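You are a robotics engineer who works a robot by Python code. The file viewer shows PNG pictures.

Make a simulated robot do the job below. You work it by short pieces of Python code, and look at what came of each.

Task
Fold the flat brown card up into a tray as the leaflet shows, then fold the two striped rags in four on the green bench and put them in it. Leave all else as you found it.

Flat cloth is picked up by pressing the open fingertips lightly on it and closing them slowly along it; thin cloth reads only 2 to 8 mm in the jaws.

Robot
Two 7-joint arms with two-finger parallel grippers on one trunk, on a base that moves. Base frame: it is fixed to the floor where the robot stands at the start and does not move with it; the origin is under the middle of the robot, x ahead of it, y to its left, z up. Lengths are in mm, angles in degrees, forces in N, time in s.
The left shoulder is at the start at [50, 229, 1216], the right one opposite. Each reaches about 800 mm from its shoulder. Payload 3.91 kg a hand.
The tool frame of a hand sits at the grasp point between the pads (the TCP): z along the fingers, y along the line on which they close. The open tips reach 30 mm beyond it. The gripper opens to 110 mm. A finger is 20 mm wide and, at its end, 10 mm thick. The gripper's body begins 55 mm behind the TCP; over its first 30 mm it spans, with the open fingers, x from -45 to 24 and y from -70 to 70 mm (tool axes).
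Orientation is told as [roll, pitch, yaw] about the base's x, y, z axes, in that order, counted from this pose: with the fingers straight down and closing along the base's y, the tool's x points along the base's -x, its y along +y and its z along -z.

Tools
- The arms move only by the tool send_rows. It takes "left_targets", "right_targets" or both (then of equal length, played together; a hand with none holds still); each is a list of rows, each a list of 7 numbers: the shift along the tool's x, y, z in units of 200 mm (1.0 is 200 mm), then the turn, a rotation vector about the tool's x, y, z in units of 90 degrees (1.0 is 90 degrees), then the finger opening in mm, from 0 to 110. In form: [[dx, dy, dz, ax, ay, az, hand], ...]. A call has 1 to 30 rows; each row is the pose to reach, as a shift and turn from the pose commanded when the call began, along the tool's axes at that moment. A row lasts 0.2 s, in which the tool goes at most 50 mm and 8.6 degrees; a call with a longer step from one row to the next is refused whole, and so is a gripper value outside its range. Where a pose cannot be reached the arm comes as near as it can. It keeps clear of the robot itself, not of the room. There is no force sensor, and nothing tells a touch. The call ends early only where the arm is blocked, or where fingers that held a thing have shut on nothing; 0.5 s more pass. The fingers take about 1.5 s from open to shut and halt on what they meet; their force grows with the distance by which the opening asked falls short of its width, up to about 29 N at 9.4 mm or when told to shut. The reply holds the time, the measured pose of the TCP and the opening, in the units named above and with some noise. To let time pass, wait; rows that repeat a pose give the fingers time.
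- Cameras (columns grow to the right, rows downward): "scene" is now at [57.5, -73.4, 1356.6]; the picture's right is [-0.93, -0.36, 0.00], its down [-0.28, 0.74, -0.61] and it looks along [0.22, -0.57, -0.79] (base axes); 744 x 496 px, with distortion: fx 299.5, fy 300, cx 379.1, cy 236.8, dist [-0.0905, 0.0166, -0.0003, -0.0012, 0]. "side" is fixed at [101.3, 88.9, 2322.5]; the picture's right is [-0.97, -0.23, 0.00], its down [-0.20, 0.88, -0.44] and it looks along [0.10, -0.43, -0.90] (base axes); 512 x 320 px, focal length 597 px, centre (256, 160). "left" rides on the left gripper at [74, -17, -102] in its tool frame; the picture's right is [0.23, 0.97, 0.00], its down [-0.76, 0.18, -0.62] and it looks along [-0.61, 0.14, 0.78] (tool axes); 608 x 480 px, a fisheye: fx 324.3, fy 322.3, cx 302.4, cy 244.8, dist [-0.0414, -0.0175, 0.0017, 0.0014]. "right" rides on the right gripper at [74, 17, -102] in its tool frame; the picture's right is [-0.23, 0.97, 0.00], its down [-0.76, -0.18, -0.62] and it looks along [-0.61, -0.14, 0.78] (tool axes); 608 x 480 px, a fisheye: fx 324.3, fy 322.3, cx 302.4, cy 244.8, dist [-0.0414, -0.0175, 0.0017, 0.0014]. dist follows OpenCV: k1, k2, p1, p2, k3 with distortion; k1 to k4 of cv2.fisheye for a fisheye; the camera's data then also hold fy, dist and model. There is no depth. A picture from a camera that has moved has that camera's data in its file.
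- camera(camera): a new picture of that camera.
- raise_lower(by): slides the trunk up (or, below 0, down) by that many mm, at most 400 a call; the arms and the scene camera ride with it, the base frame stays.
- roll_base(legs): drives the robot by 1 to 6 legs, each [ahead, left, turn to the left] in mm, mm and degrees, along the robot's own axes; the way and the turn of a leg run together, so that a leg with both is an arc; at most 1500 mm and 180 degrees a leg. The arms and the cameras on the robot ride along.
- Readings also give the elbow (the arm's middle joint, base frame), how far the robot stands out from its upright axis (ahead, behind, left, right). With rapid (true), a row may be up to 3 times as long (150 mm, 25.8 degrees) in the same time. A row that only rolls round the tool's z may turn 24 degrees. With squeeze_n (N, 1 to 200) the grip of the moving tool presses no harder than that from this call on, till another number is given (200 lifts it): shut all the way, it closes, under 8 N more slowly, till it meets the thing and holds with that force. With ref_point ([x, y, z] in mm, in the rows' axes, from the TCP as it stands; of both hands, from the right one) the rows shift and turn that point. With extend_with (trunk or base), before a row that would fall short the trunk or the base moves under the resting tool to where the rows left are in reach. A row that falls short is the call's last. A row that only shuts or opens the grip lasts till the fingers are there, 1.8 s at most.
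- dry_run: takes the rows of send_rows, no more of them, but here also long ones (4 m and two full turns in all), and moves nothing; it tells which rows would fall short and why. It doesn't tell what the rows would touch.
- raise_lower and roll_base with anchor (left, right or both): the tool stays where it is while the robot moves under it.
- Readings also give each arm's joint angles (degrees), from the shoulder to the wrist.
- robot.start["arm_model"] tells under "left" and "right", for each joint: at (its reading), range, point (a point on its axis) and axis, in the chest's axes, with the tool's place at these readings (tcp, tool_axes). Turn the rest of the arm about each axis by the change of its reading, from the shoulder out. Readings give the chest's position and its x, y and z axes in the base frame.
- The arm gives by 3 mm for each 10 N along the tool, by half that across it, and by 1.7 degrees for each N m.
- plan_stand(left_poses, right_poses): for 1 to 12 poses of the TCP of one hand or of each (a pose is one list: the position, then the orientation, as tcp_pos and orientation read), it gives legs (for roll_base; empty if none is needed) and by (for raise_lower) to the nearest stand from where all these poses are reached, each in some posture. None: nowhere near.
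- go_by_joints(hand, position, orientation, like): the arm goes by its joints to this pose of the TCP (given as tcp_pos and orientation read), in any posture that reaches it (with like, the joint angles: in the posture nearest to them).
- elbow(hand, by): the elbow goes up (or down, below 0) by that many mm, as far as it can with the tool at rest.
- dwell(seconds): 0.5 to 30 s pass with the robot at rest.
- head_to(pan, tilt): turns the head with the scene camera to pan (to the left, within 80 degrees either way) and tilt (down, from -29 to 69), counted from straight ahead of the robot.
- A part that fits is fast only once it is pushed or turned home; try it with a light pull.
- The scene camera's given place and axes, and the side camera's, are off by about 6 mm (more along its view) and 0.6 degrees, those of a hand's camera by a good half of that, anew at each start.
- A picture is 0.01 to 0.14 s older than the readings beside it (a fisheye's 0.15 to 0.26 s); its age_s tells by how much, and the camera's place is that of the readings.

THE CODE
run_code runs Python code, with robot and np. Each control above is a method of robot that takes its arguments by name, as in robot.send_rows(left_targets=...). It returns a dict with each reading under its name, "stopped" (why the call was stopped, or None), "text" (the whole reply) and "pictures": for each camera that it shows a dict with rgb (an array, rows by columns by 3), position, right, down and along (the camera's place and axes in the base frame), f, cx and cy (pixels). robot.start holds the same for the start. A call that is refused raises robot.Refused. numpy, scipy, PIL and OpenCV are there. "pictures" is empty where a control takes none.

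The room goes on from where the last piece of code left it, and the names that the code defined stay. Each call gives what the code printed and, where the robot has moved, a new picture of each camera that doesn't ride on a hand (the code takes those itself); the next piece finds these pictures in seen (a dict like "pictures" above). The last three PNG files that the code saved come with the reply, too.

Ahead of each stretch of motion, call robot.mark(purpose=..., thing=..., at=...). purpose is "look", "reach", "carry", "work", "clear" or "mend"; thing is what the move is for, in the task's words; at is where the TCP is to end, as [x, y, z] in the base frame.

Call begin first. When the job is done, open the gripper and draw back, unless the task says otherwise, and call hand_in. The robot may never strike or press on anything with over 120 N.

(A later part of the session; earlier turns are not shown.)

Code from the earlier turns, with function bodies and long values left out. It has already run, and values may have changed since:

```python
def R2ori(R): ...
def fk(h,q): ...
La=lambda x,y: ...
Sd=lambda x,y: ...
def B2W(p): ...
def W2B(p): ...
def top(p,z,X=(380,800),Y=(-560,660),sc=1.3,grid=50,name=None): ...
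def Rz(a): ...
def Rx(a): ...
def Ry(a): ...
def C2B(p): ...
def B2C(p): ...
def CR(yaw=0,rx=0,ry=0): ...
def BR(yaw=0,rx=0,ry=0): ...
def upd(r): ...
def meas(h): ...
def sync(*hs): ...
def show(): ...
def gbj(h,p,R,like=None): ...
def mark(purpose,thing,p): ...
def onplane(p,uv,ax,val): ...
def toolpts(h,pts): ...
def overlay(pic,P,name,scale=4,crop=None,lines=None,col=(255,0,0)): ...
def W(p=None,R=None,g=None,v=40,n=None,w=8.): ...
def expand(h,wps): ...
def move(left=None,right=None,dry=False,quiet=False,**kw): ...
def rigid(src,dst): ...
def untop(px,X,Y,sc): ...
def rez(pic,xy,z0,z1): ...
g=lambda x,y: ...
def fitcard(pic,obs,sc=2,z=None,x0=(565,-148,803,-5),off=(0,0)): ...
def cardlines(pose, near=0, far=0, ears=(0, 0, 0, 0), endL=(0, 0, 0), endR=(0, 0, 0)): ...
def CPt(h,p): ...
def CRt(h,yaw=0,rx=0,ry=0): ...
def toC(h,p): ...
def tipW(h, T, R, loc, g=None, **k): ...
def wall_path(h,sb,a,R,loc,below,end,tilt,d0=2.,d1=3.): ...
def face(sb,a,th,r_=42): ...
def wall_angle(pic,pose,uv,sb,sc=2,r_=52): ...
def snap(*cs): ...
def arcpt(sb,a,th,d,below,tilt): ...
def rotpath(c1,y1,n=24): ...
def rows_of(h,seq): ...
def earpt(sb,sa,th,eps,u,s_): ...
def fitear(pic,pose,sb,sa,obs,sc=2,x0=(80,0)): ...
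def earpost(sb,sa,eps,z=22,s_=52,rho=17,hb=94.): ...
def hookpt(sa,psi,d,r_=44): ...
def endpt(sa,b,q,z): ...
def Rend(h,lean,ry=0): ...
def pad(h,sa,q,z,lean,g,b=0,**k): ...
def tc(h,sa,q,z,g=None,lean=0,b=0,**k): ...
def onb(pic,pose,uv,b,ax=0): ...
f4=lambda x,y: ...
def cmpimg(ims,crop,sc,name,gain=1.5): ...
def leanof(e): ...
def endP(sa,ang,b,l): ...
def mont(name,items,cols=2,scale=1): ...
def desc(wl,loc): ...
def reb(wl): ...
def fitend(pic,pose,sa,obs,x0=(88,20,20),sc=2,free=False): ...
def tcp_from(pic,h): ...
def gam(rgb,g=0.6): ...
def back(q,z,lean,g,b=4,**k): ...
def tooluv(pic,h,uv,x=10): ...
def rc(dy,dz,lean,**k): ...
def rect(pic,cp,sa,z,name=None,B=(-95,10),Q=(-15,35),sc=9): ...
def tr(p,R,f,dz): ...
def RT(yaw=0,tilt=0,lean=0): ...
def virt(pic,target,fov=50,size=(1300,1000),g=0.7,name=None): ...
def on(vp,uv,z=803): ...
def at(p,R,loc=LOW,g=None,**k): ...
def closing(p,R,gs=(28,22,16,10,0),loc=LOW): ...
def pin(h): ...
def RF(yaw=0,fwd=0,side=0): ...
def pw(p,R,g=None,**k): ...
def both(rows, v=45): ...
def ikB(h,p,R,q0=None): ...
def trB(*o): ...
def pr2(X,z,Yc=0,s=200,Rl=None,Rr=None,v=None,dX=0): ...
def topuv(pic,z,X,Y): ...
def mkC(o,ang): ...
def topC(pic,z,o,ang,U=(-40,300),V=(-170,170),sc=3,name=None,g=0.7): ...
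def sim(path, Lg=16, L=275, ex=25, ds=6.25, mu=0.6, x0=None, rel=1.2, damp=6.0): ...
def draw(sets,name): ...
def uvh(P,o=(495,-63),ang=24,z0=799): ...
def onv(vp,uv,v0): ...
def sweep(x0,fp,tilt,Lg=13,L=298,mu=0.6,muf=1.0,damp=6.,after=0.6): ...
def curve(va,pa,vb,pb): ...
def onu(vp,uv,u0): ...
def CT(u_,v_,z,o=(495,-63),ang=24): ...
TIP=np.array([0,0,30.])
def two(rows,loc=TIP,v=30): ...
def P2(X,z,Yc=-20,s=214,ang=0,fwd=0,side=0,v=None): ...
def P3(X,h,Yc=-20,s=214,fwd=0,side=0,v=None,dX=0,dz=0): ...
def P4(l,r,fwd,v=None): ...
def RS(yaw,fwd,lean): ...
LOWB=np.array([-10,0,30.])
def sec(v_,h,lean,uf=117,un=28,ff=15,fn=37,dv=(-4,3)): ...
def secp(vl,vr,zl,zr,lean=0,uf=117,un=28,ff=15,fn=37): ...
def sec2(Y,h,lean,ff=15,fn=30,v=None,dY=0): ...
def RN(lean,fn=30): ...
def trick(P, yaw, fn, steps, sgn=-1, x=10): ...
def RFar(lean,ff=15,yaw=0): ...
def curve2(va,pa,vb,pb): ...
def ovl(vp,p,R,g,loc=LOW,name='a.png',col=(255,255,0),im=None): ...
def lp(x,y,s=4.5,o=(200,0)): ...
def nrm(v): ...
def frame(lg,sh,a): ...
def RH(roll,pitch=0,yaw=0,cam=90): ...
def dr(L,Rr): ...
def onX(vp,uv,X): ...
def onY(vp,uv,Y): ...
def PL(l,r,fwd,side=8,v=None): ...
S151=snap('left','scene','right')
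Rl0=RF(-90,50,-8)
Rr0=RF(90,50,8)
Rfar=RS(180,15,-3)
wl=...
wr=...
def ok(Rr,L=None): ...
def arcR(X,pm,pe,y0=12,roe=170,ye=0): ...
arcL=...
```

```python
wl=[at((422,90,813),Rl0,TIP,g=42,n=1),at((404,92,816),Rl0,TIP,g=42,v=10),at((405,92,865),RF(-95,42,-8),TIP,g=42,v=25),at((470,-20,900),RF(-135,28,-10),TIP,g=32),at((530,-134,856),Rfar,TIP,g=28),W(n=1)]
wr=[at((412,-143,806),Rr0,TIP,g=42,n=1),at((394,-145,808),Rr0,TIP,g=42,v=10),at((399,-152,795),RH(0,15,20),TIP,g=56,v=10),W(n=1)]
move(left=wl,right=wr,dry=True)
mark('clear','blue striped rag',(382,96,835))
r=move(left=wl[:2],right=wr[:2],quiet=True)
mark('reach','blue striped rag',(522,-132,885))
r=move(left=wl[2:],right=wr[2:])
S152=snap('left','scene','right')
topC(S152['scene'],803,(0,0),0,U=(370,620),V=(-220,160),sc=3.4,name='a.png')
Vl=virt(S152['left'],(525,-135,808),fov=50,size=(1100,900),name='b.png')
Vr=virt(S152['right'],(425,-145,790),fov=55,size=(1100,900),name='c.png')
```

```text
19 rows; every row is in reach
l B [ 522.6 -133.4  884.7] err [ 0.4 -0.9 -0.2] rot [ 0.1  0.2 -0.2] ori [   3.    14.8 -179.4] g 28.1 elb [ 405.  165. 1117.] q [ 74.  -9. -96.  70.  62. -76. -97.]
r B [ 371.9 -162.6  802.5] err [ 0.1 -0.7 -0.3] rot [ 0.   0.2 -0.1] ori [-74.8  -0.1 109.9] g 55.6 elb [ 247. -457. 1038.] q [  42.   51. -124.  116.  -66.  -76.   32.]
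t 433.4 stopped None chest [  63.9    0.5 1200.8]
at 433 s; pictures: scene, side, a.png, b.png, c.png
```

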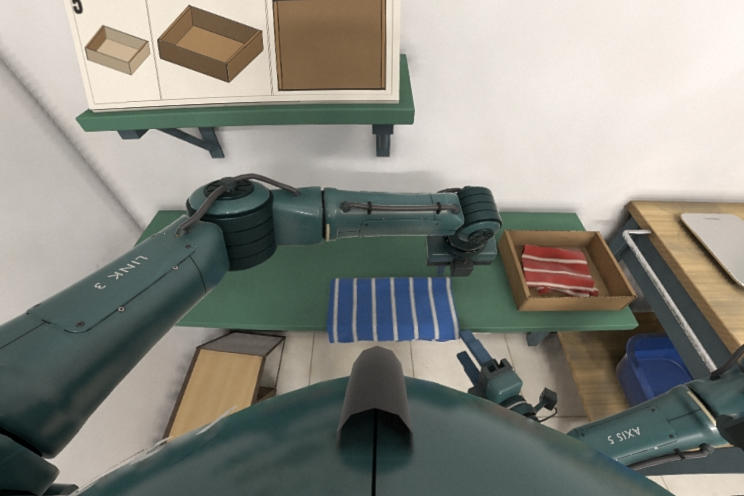

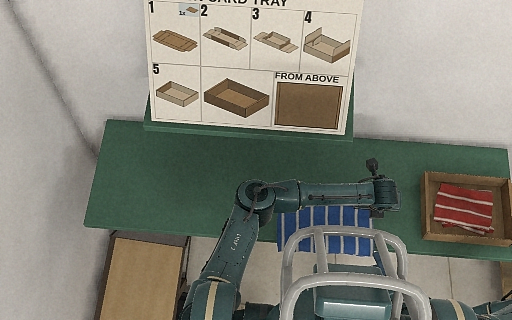

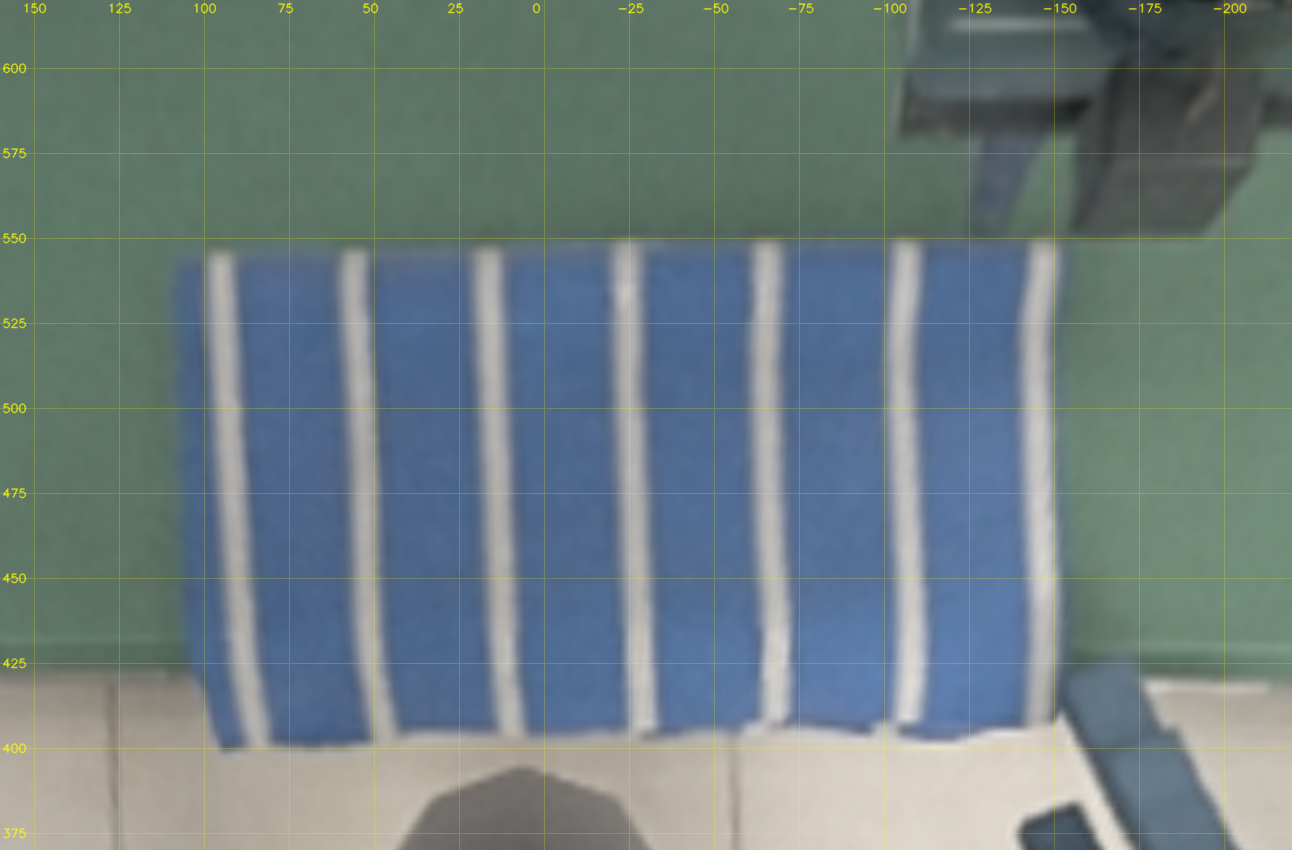

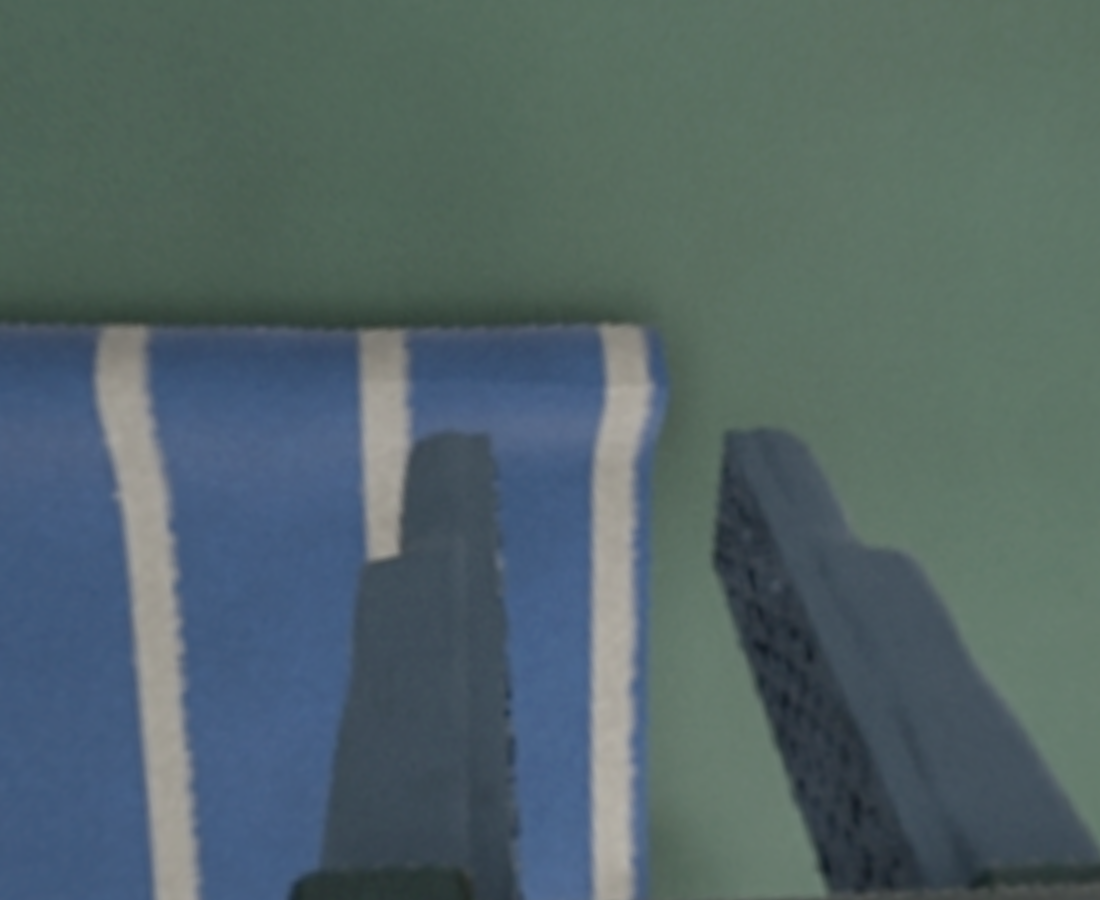

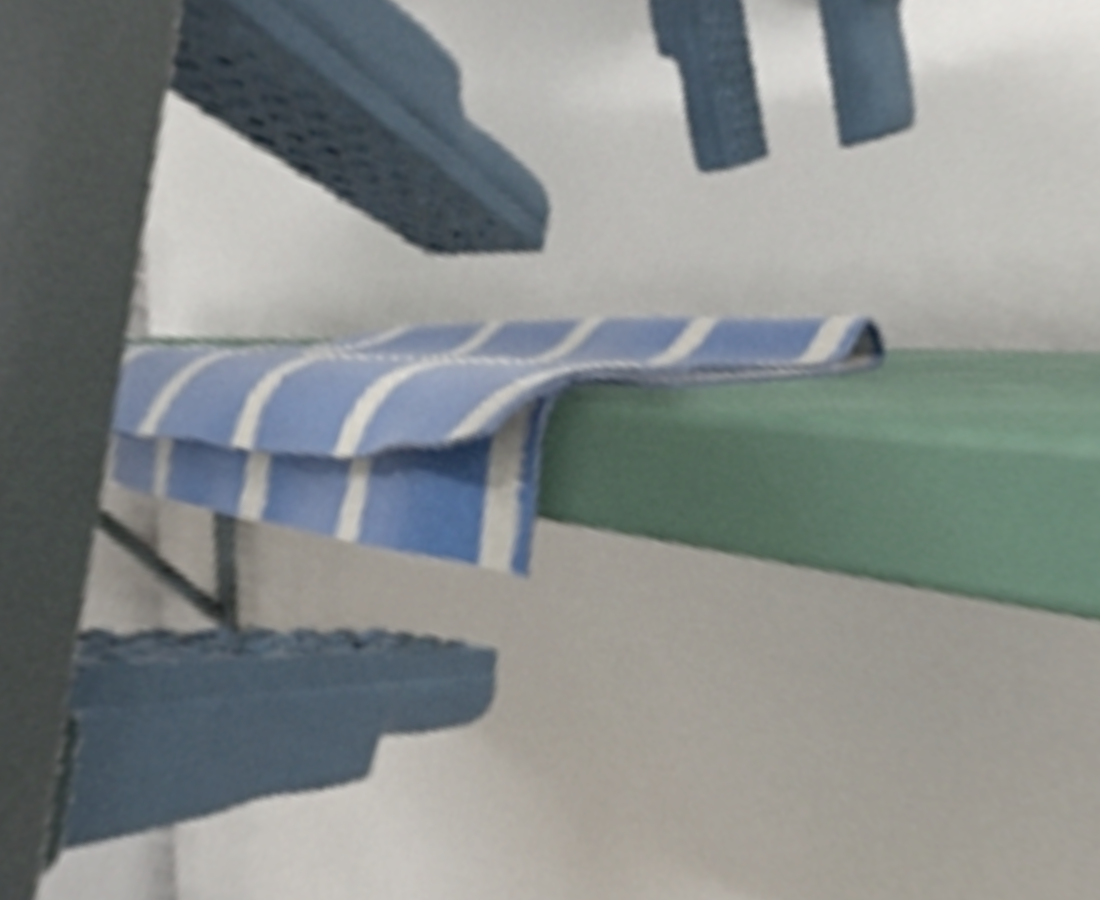

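```python
Vr0=virt(S151['right'],(460,-149,799),fov=65,size=(1000,700))
print(W2B(Vr0['position']),W2B(Vr['position']))
for X in (420,425,430,435):
    print(X,[onX(Vr0,np.array(u)/.9,X) for u in [(365,438),(750,565)]],[onX(Vr,u,X) for u in [(540,517),(1095,616)]])
print('bottom corner',trB((Vr0,np.array((353,490))/.9),(Vr,(527,575))))
for nm,u in [('bot',(527,575)),('top',(487,435)),('bend',(555,390)),('crease',(885,352)),('tube top',(868,318))]: print(nm,onY(Vr,u,-149))
print('L',[on(Vl,u,z) for u,z in [((660,328),810),((667,385),818),((650,480),810),((650,880),809),((385,330),810)]])
```

```text
[ 312.  -234.2  868.4] [ 300.7 -266.6  811.4]
420 [array([ 420. , -150.2,  783.7]), array([ 420. , -230.9,  783.8])] [array([ 420. , -147.6,  779.7]), array([ 420. , -231.4,  780. ])]
425 [array([ 425. , -146.3,  779.8]), array([ 425. , -230.7,  779.9])] [array([ 425. , -142.6,  778.4]), array([ 425. , -229.9,  778.7])]
430 [array([ 430. , -142.4,  775.9]), array([ 430. , -230.6,  776. ])] [array([ 430. , -137.7,  777.1]), array([ 430. , -228.4,  777.4])]
435 [array([ 435. , -138.5,  772. ]), array([ 435. , -230.4,  772.1])] [array([ 435. , -132.7,  775.8]), array([ 435. , -226.9,  776.1])]
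bottom corner (array([ 417. , -147.9,  770.8]), [0.2, 0.2])
bot [ 415.7 -149.   771.1]
top [ 407.3 -149.   794.2]
bend [ 422.1 -149.   800.3]
crease [ 533. -149.  804.]
tube top [ 524.2 -149.   811.8]
L [array([ 545.6, -153.1,  810. ]), array([ 537.4, -152.7,  818. ]), array([ 519.8, -151.9,  810. ]), array([ 443.2, -153.5,  809. ]), array([ 545.9, -108. ,  810. ])]
at 433 s; pictures: none, as the robot has not moved
```

```python
Rs=RH(0,0,15)
def sc(X,zp,g,R=None,**k): return at((X,-139+(X-410)*0.268,zp+g/2),Rs if R is None else R,TIP,g=g,**k)
wr=[sc(413,762,56,RH(0,6,17),v=15),sc(429,764,56,v=9),sc(429,769,56,n=1),sc(422,774.5,52,n=1),sc(416,783,44,n=1),sc(413,791,36,n=1),sc(413,797,28,n=1),W(n=1)]
move(right=wr,dry=True)
mark('reach','blue striped rag',(396,-143,800))
r=move(right=wr)
S153=snap('right','scene')
Vr=virt(S153['right'],(425,-145,795),fov=50,size=(1100,900),name='a.png')
```

```text
10 rows; every row is in reach
l B [ 522.3 -132.9  884.7] err [ 0.1 -0.4 -0.2] rot [-0.1  0.1 -0.1] ori [   3.2   14.9 -179.3] g 28.1 elb [ 405.  166. 1117.] q [ 74.  -9. -96.  70.  62. -76. -96.]
r B [ 383.9 -146.3  810.5] err [-0.2 -0.4 -0.5] rot [-0.1  0.2  0. ] ori [-89.8   0.  105. ] g 27.8 elb [ 250. -423. 1001.] q [  36.   42. -121.  106.  -74.  -89.   36.]
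t 435.4 stopped None chest [  63.8    0.7 1201.2]
at 435 s; pictures: scene, side, a.png
```

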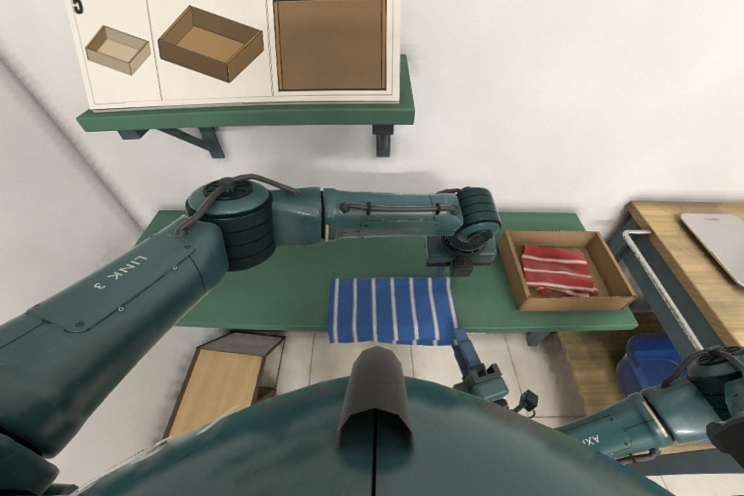

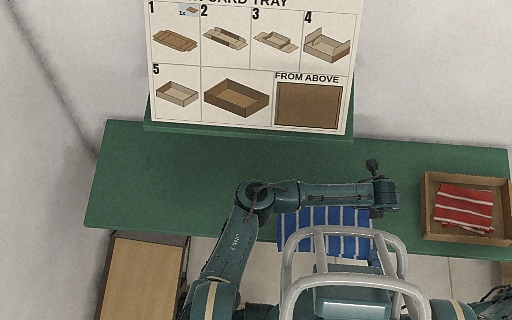

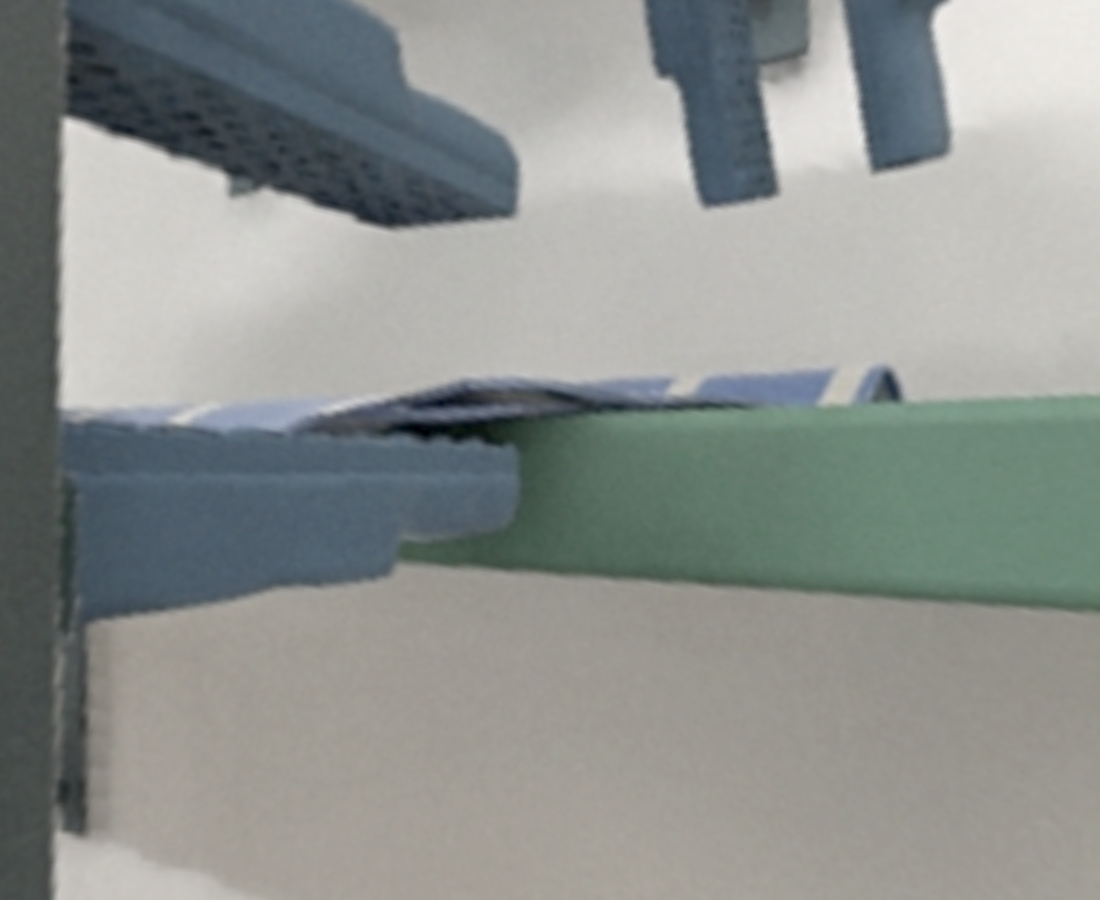

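```python
Rf=RS(180,15,4)
wr=[sc(414,803,24,n=1),sc(424.5,803,20,v=6),W(n=1)]
wl=[at((524,-139,830),RS(180,15,2),LOWB,g=28,n=3),W(n=1)]
r=move(left=wl,right=wr,quiet=True)
S154=snap('right','left')
r=move(right=[sc(424.5,803,10,n=1),sc(424.5,802,0,n=1),W(n=2)])
S155=snap('right','left','scene')
ims=[virt(S['right'],(425,-145,800),fov=45,size=(1000,600))['rgb'] for S in (S154,S155)]
mont('a.png',ims,1)
Vl=virt(S155['left'],(525,-135,808),fov=50,size=(1100,900)); ovl(Vl,(523,-141,807),Rf,28,loc=LOWB,name='b.png');
print([on(Vl,u,z) for u,z in [((660,328),810)]])
```

```text
l B [ 525.2 -140.7  861.9] err [-0.7 -0.6  0.4] rot [ 0.   0.2 -0.2] ori [ -2.1  14.8 179.3] g 28.1 elb [ 393.  134. 1110.] q [  72.  -14.  -98.   60.   62.  -77. -100.]
r B [ 394.6 -144.1  804.6] err [-0.9 -1.2  2.6] rot [ 0.1 -0.4  0. ] ori [-90.4   0.  105. ] g 2.6 elb [ 253. -418.  998.] q [  36.   41. -120.  103.  -74.  -88.   37.]
t 437.4 stopped None chest [  62.8    0.5 1200.9]
[array([ 543.8, -151. ,  810. ])]
at 437 s; pictures: scene, side, a.png, b.png
```

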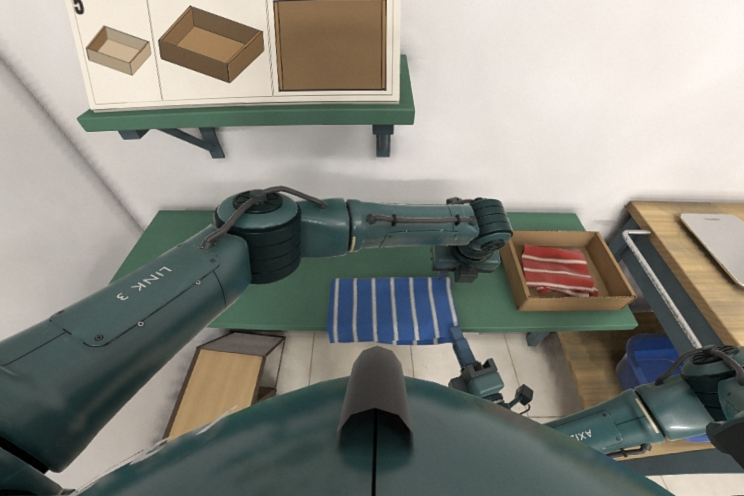

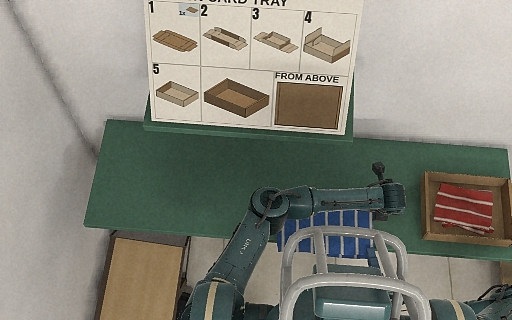

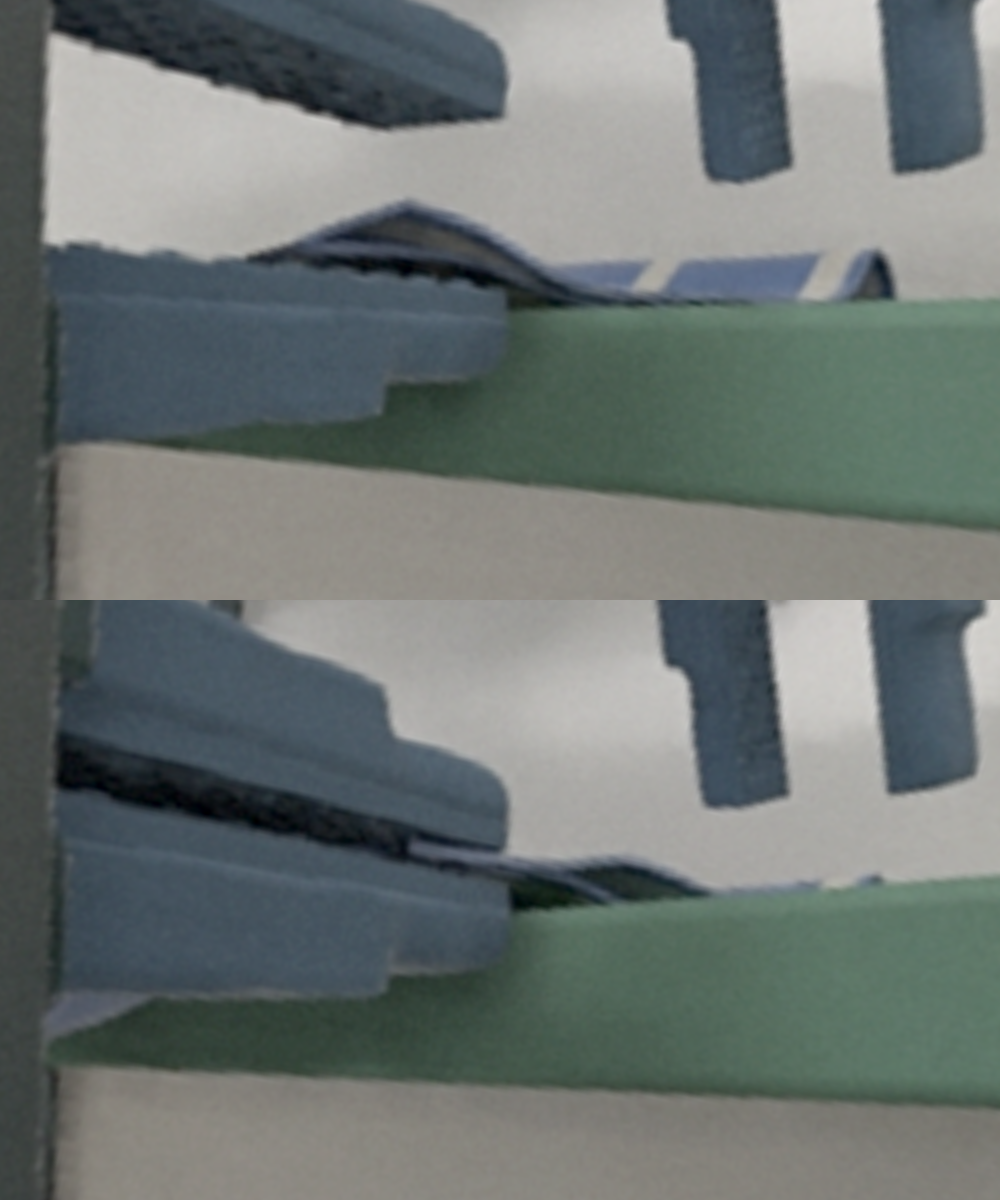

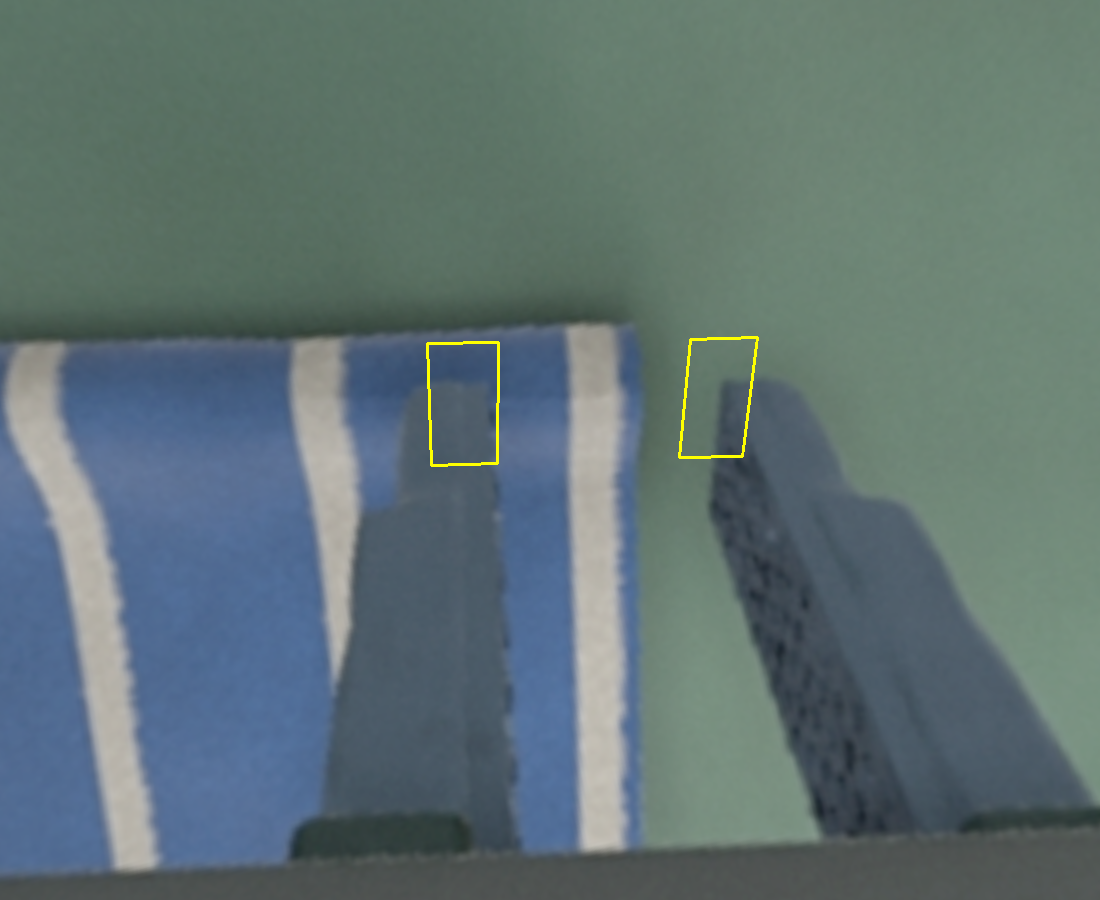

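```python
mark('reach','blue striped rag',(525,-139,835))
wl=[at((523,-136.5,814),Rf,LOWB,g=28,v=10),at((523,-136.5,804),Rf,LOWB,g=28,v=5),W(n=1)]
wr=[sc(420,807,0,n=2)]
r=move(left=wl,right=wr)
S156=snap('right','left')
ims=[virt(S156['right'],(525,-140,805),fov=25,size=(900,700))['rgb'],virt(S156['left'],(530,-135,808),fov=40,size=(900,700))['rgb']]
mont('a.png',ims,2)
```

```text
l B [ 524.5 -139.6  836.6] err [-0.3 -0.9  1.1] rot [ 0.2 -0.  -0.1] ori [ -4.3  15.  178.8] g 28.1 elb [ 386.  123. 1098.] q [  70.  -17. -101.   56.   60.  -76. -101.]
r B [ 391.1 -145.2  807.3] err [ 0.1 -1.1  0.3] rot [-0.1  0.2  0. ] ori [-89.8   0.  105. ] g 2.6 elb [ 250. -421. 1000.] q [  36.   42. -120.  104.  -74.  -88.   36.]
t 438.5 stopped None chest [  63.6    0.6 1201.1]
at 439 s; pictures: scene, side, a.png
```

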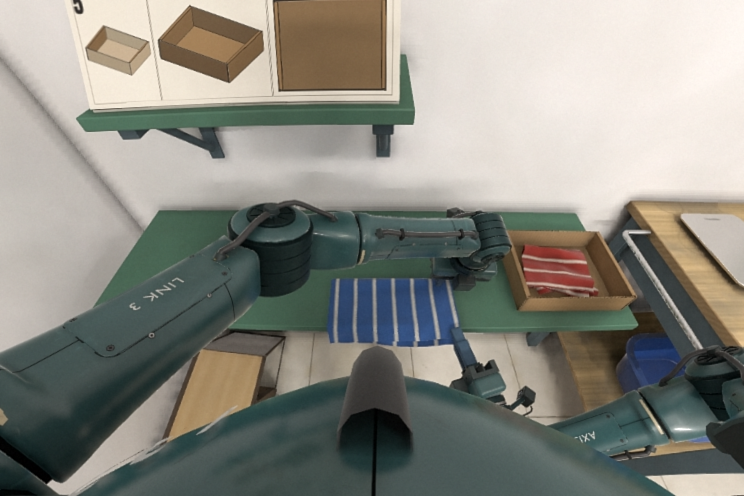

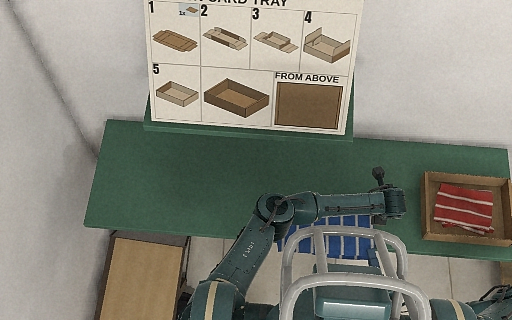

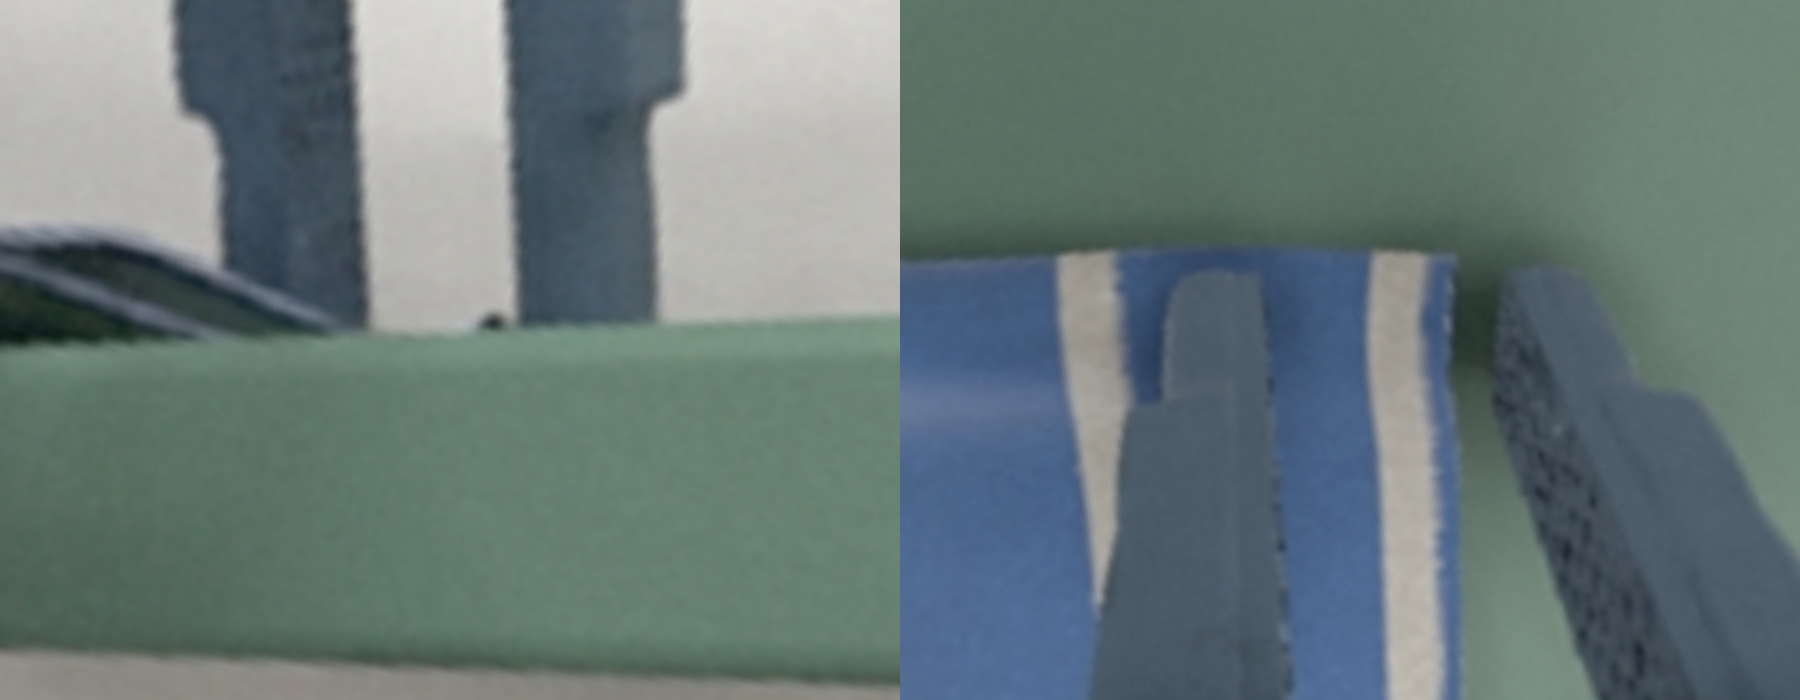

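```python
wl=[at((523,-136.5+dy,803),Rf,LOWB,g=g_,n=1) for dy,g_ in ((0,28),(1,23),(3,18),(5,13),(6.5,7),(7,0),(7,0))]
r=move(left=wl)
S157=snap('left')
r=move(left=[at((523,-129,815),RS(180,15,1),LOWB,g=0,v=6),W(n=1)],right=[sc(420,812,0,n=2)])
S158=snap('left','right','scene')
ims=[virt(S['left'],(530,-130,812),fov=40,size=(900,700))['rgb'] for S in (S157,S158)]
mont('a.png',ims,2)
virt(S158['right'],(480,-140,812),fov=45,size=(1200,700),name='b.png');
```

```text
l B [ 524.  -133.6  836.7] err [-0.9 -1.9  2.2] rot [-0.2 -0.1 -0.2] ori [ -3.9  15.1 178.8] g 8.6 elb [ 389.  132. 1098.] q [  70.  -15. -100.   58.   60.  -76. -100.]
r B [ 391.1 -145.2  807.3] err [ 0.1 -1.1  0.3] rot [-0.1  0.2  0. ] ori [-89.8   0.  105. ] g 2.6 elb [ 251. -421. 1000.] q [  36.   42. -120.  104.  -74.  -88.   36.]
t 445.2 stopped None chest [  63.3    0.6 1201. ]
l B [ 524.8 -129.3  846.8] err [-0.1  0.3  0.2] rot [ 0.3 -0.2 -0.2] ori [ -1.3  15.2 179.5] g 2.1 elb [ 395.  148. 1101.] q [ 71. -12. -99.  63.  60. -76. -99.]
r B [ 391.3 -145.1  812. ] err [ 0.3 -1.   0. ] rot [-0.1  0.2  0. ] ori [-89.8   0.  105. ] g 2.6 elb [ 251. -424. 1002.] q [  36.   42. -120.  106.  -74.  -88.   35.]
t 446.2 stopped None chest [  63.8    0.5 1201. ]
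at 446 s; pictures: scene, side, a.png, b.png
```

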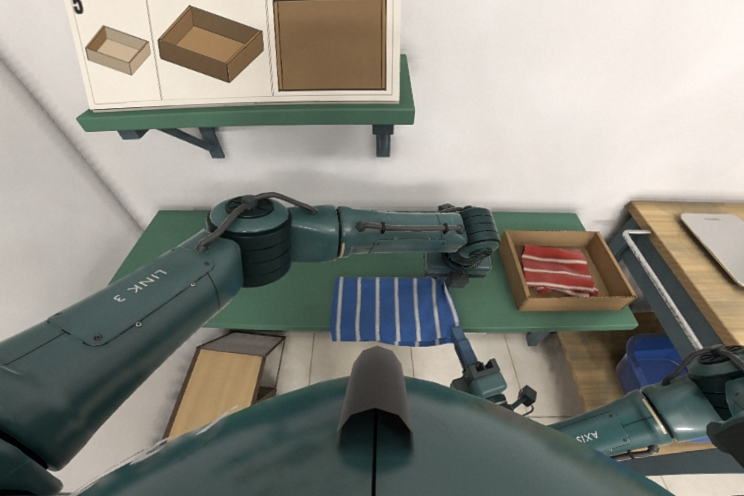

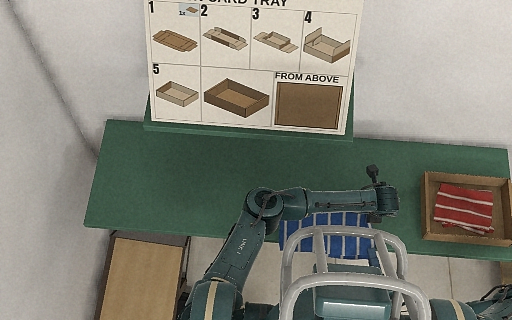

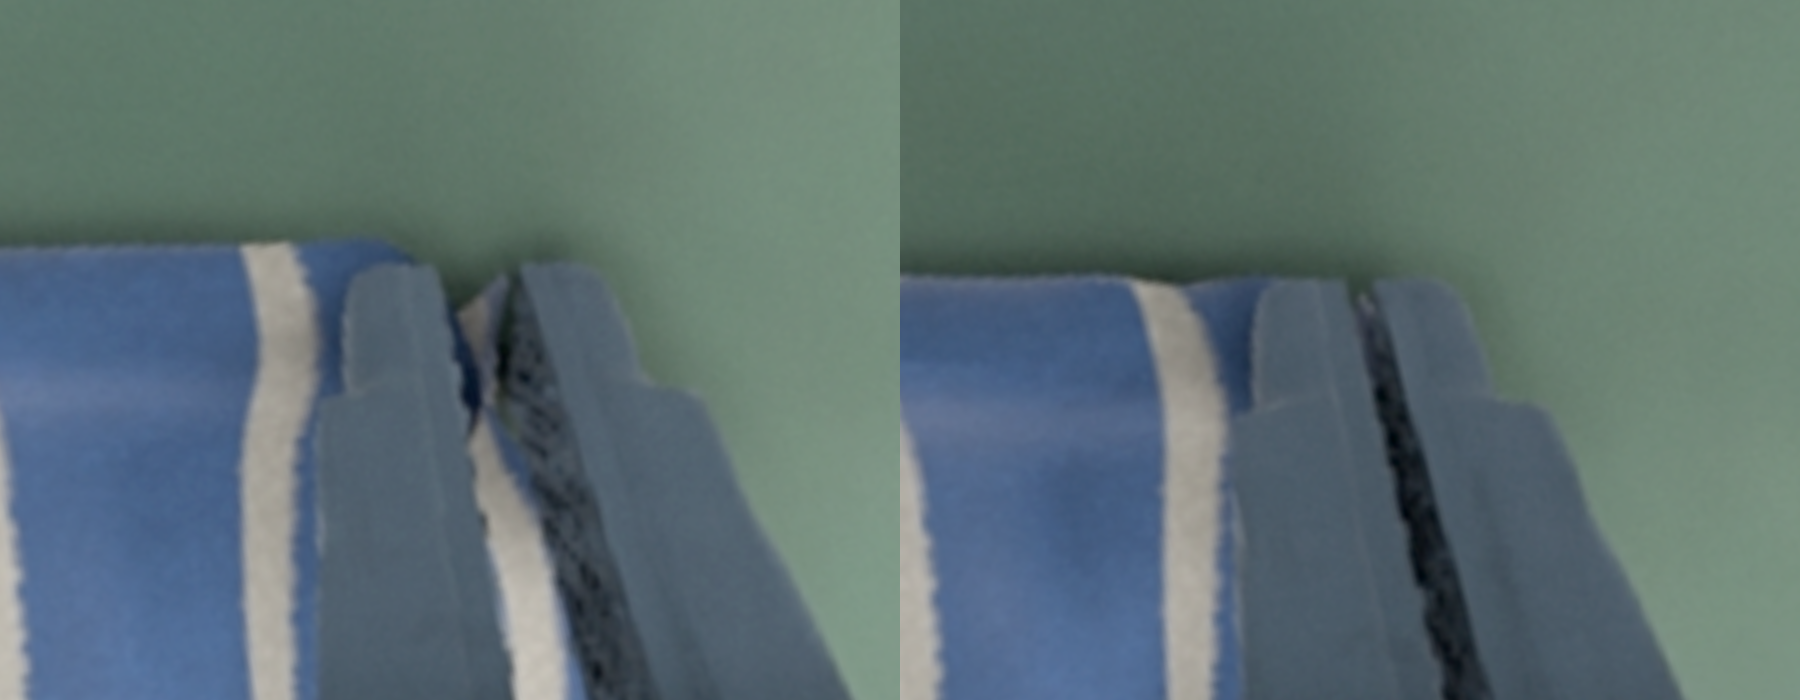

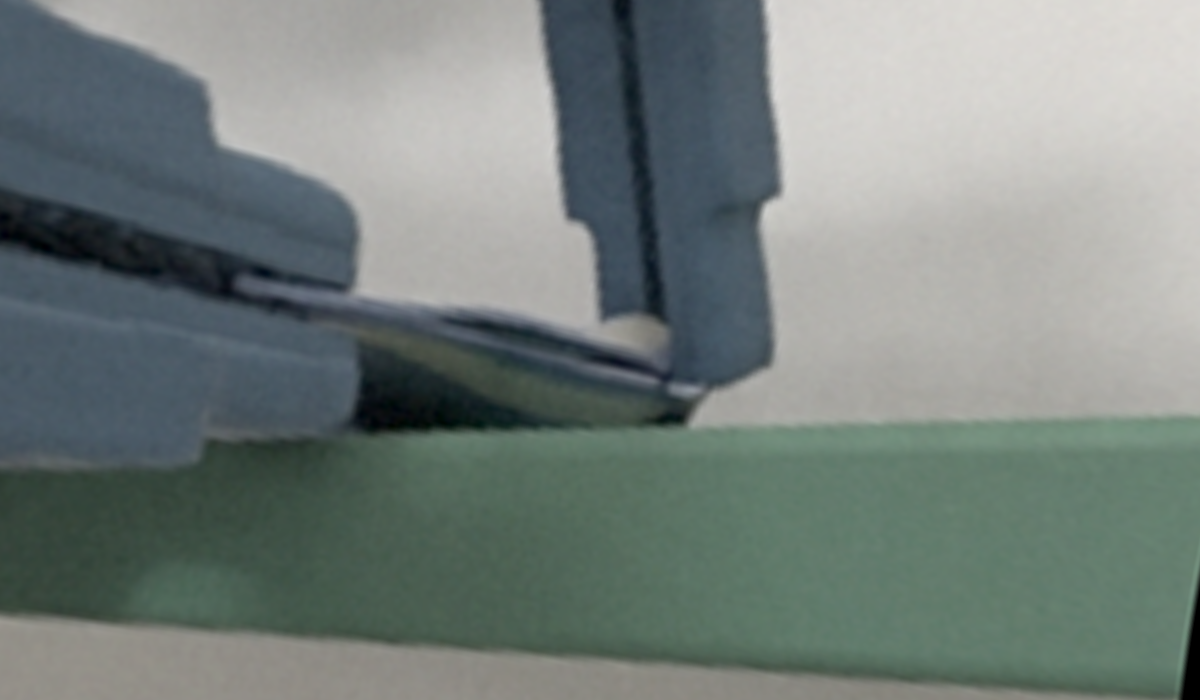

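```python
topC(S158['scene'],803,(0,0),0,U=(370,620),V=(-220,160),sc=3.4,name='a.png');
print(meas('left')[0]+meas('left')[1]@TIP, meas('right')[0]+meas('right')[1]@TIP)
```

```text
[ 532.7 -128.7  817.9] [ 420.3 -137.3  811.9]
at 446 s; pictures: a.png
```

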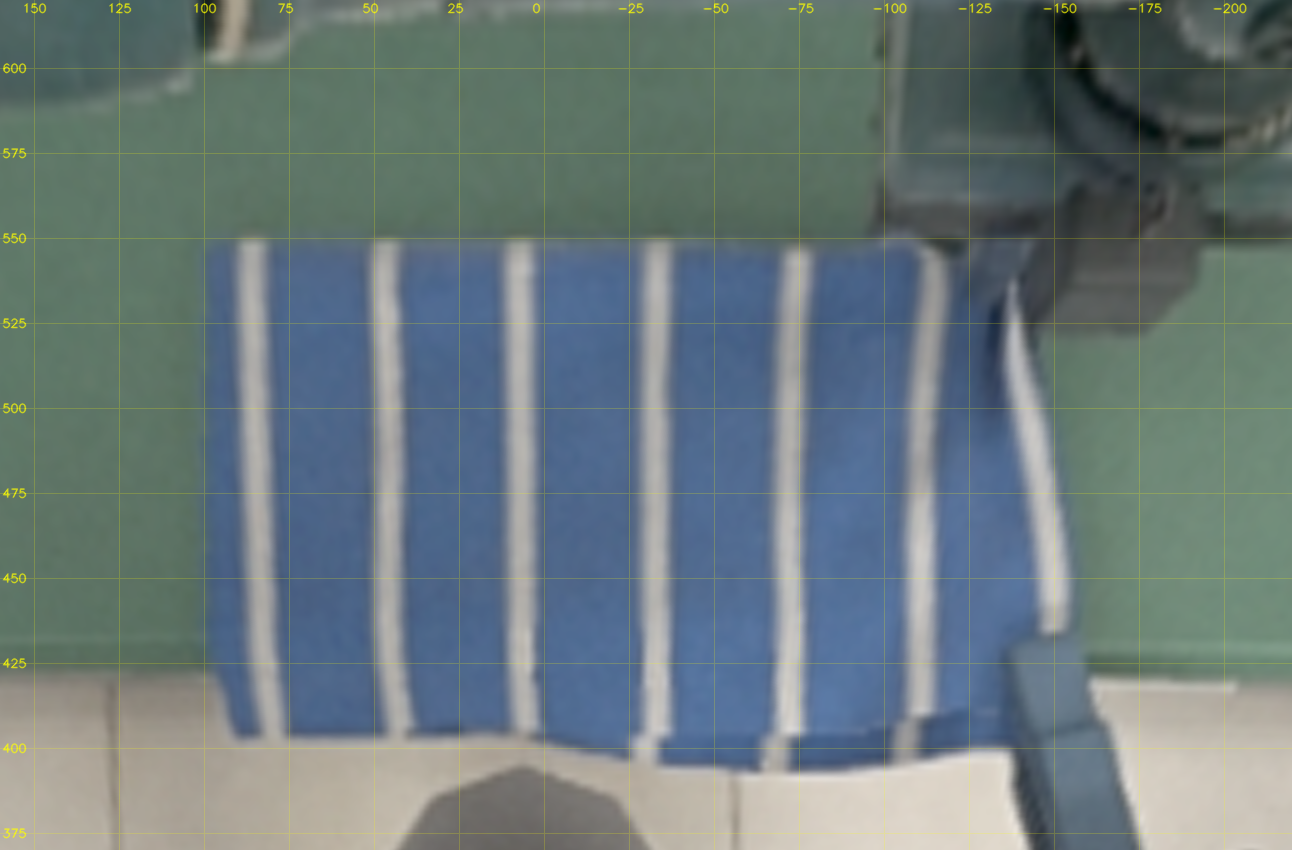

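```python
def s2(Y,h,lean,roll,pitch,yaw,v=None,XL=534,XR=422,dY=0):
    a=np.radians(roll); out=np.array([0,-np.cos(a),np.sin(a)])*10
    o=(np.array([XL,Y,806.+h]),RS(180,15,lean),np.array([XR,Y+4+dY,800.+h])+out,RH(roll,pitch,yaw)); return o+((v,) if v else ())
rows=[s2(-103,43,-6,35,8,12,18),s2(-68,74,-14,65,14,6,18),s2(-35,90,-21,95,17,0,18),s2(4,79,-28,125,20,-3,18),s2(38,53,-33,148,22,-5,16),s2(56,32,-36,160,24,-6,12)]
mv=two(rows); mv['left'].append(W(n=1)); mv['right'].append(W(n=1))
r=move(**mv,dry=True)
if 'every row' in r['text']:
    mark('work','blue striped rag',(526,73,861))
    r=move(**mv)
    S159=snap('left','scene','right','side')
    topC(S159['scene'],803,(0,0),0,U=(370,620),V=(-220,160),sc=3.4,name='a.png')
    mont('b.png',[gam(S159['left']['rgb'],.7),gam(S159['right']['rgb'],.7)],2,1.5)
```

```text
24 rows; every row is in reach
l B [526.4  72.9 860.8] err [ 0.1 -0.2 -0.6] rot [ 0.2 -0.2 -0.1] ori [  36.8   12.3 -171.2] g 2.1 elb [ 324.  427. 1088.] q [  62.   43.  -90.  102.   69.  -38. -115.]
r B [394.8  71.9 847. ] err [ 0.1 -0.3 -0.6] rot [ 0.2 -0.   0. ] ori [  64.6   18.4 -104.4] g 2.6 elb [ 258. -209.  926.] q [  28.    0.  -96.   97.  -38. -104. -157.]
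t 451.1 stopped None chest [  63.8    0.6 1201.1]
at 451 s; pictures: scene, side, a.png, b.png
```

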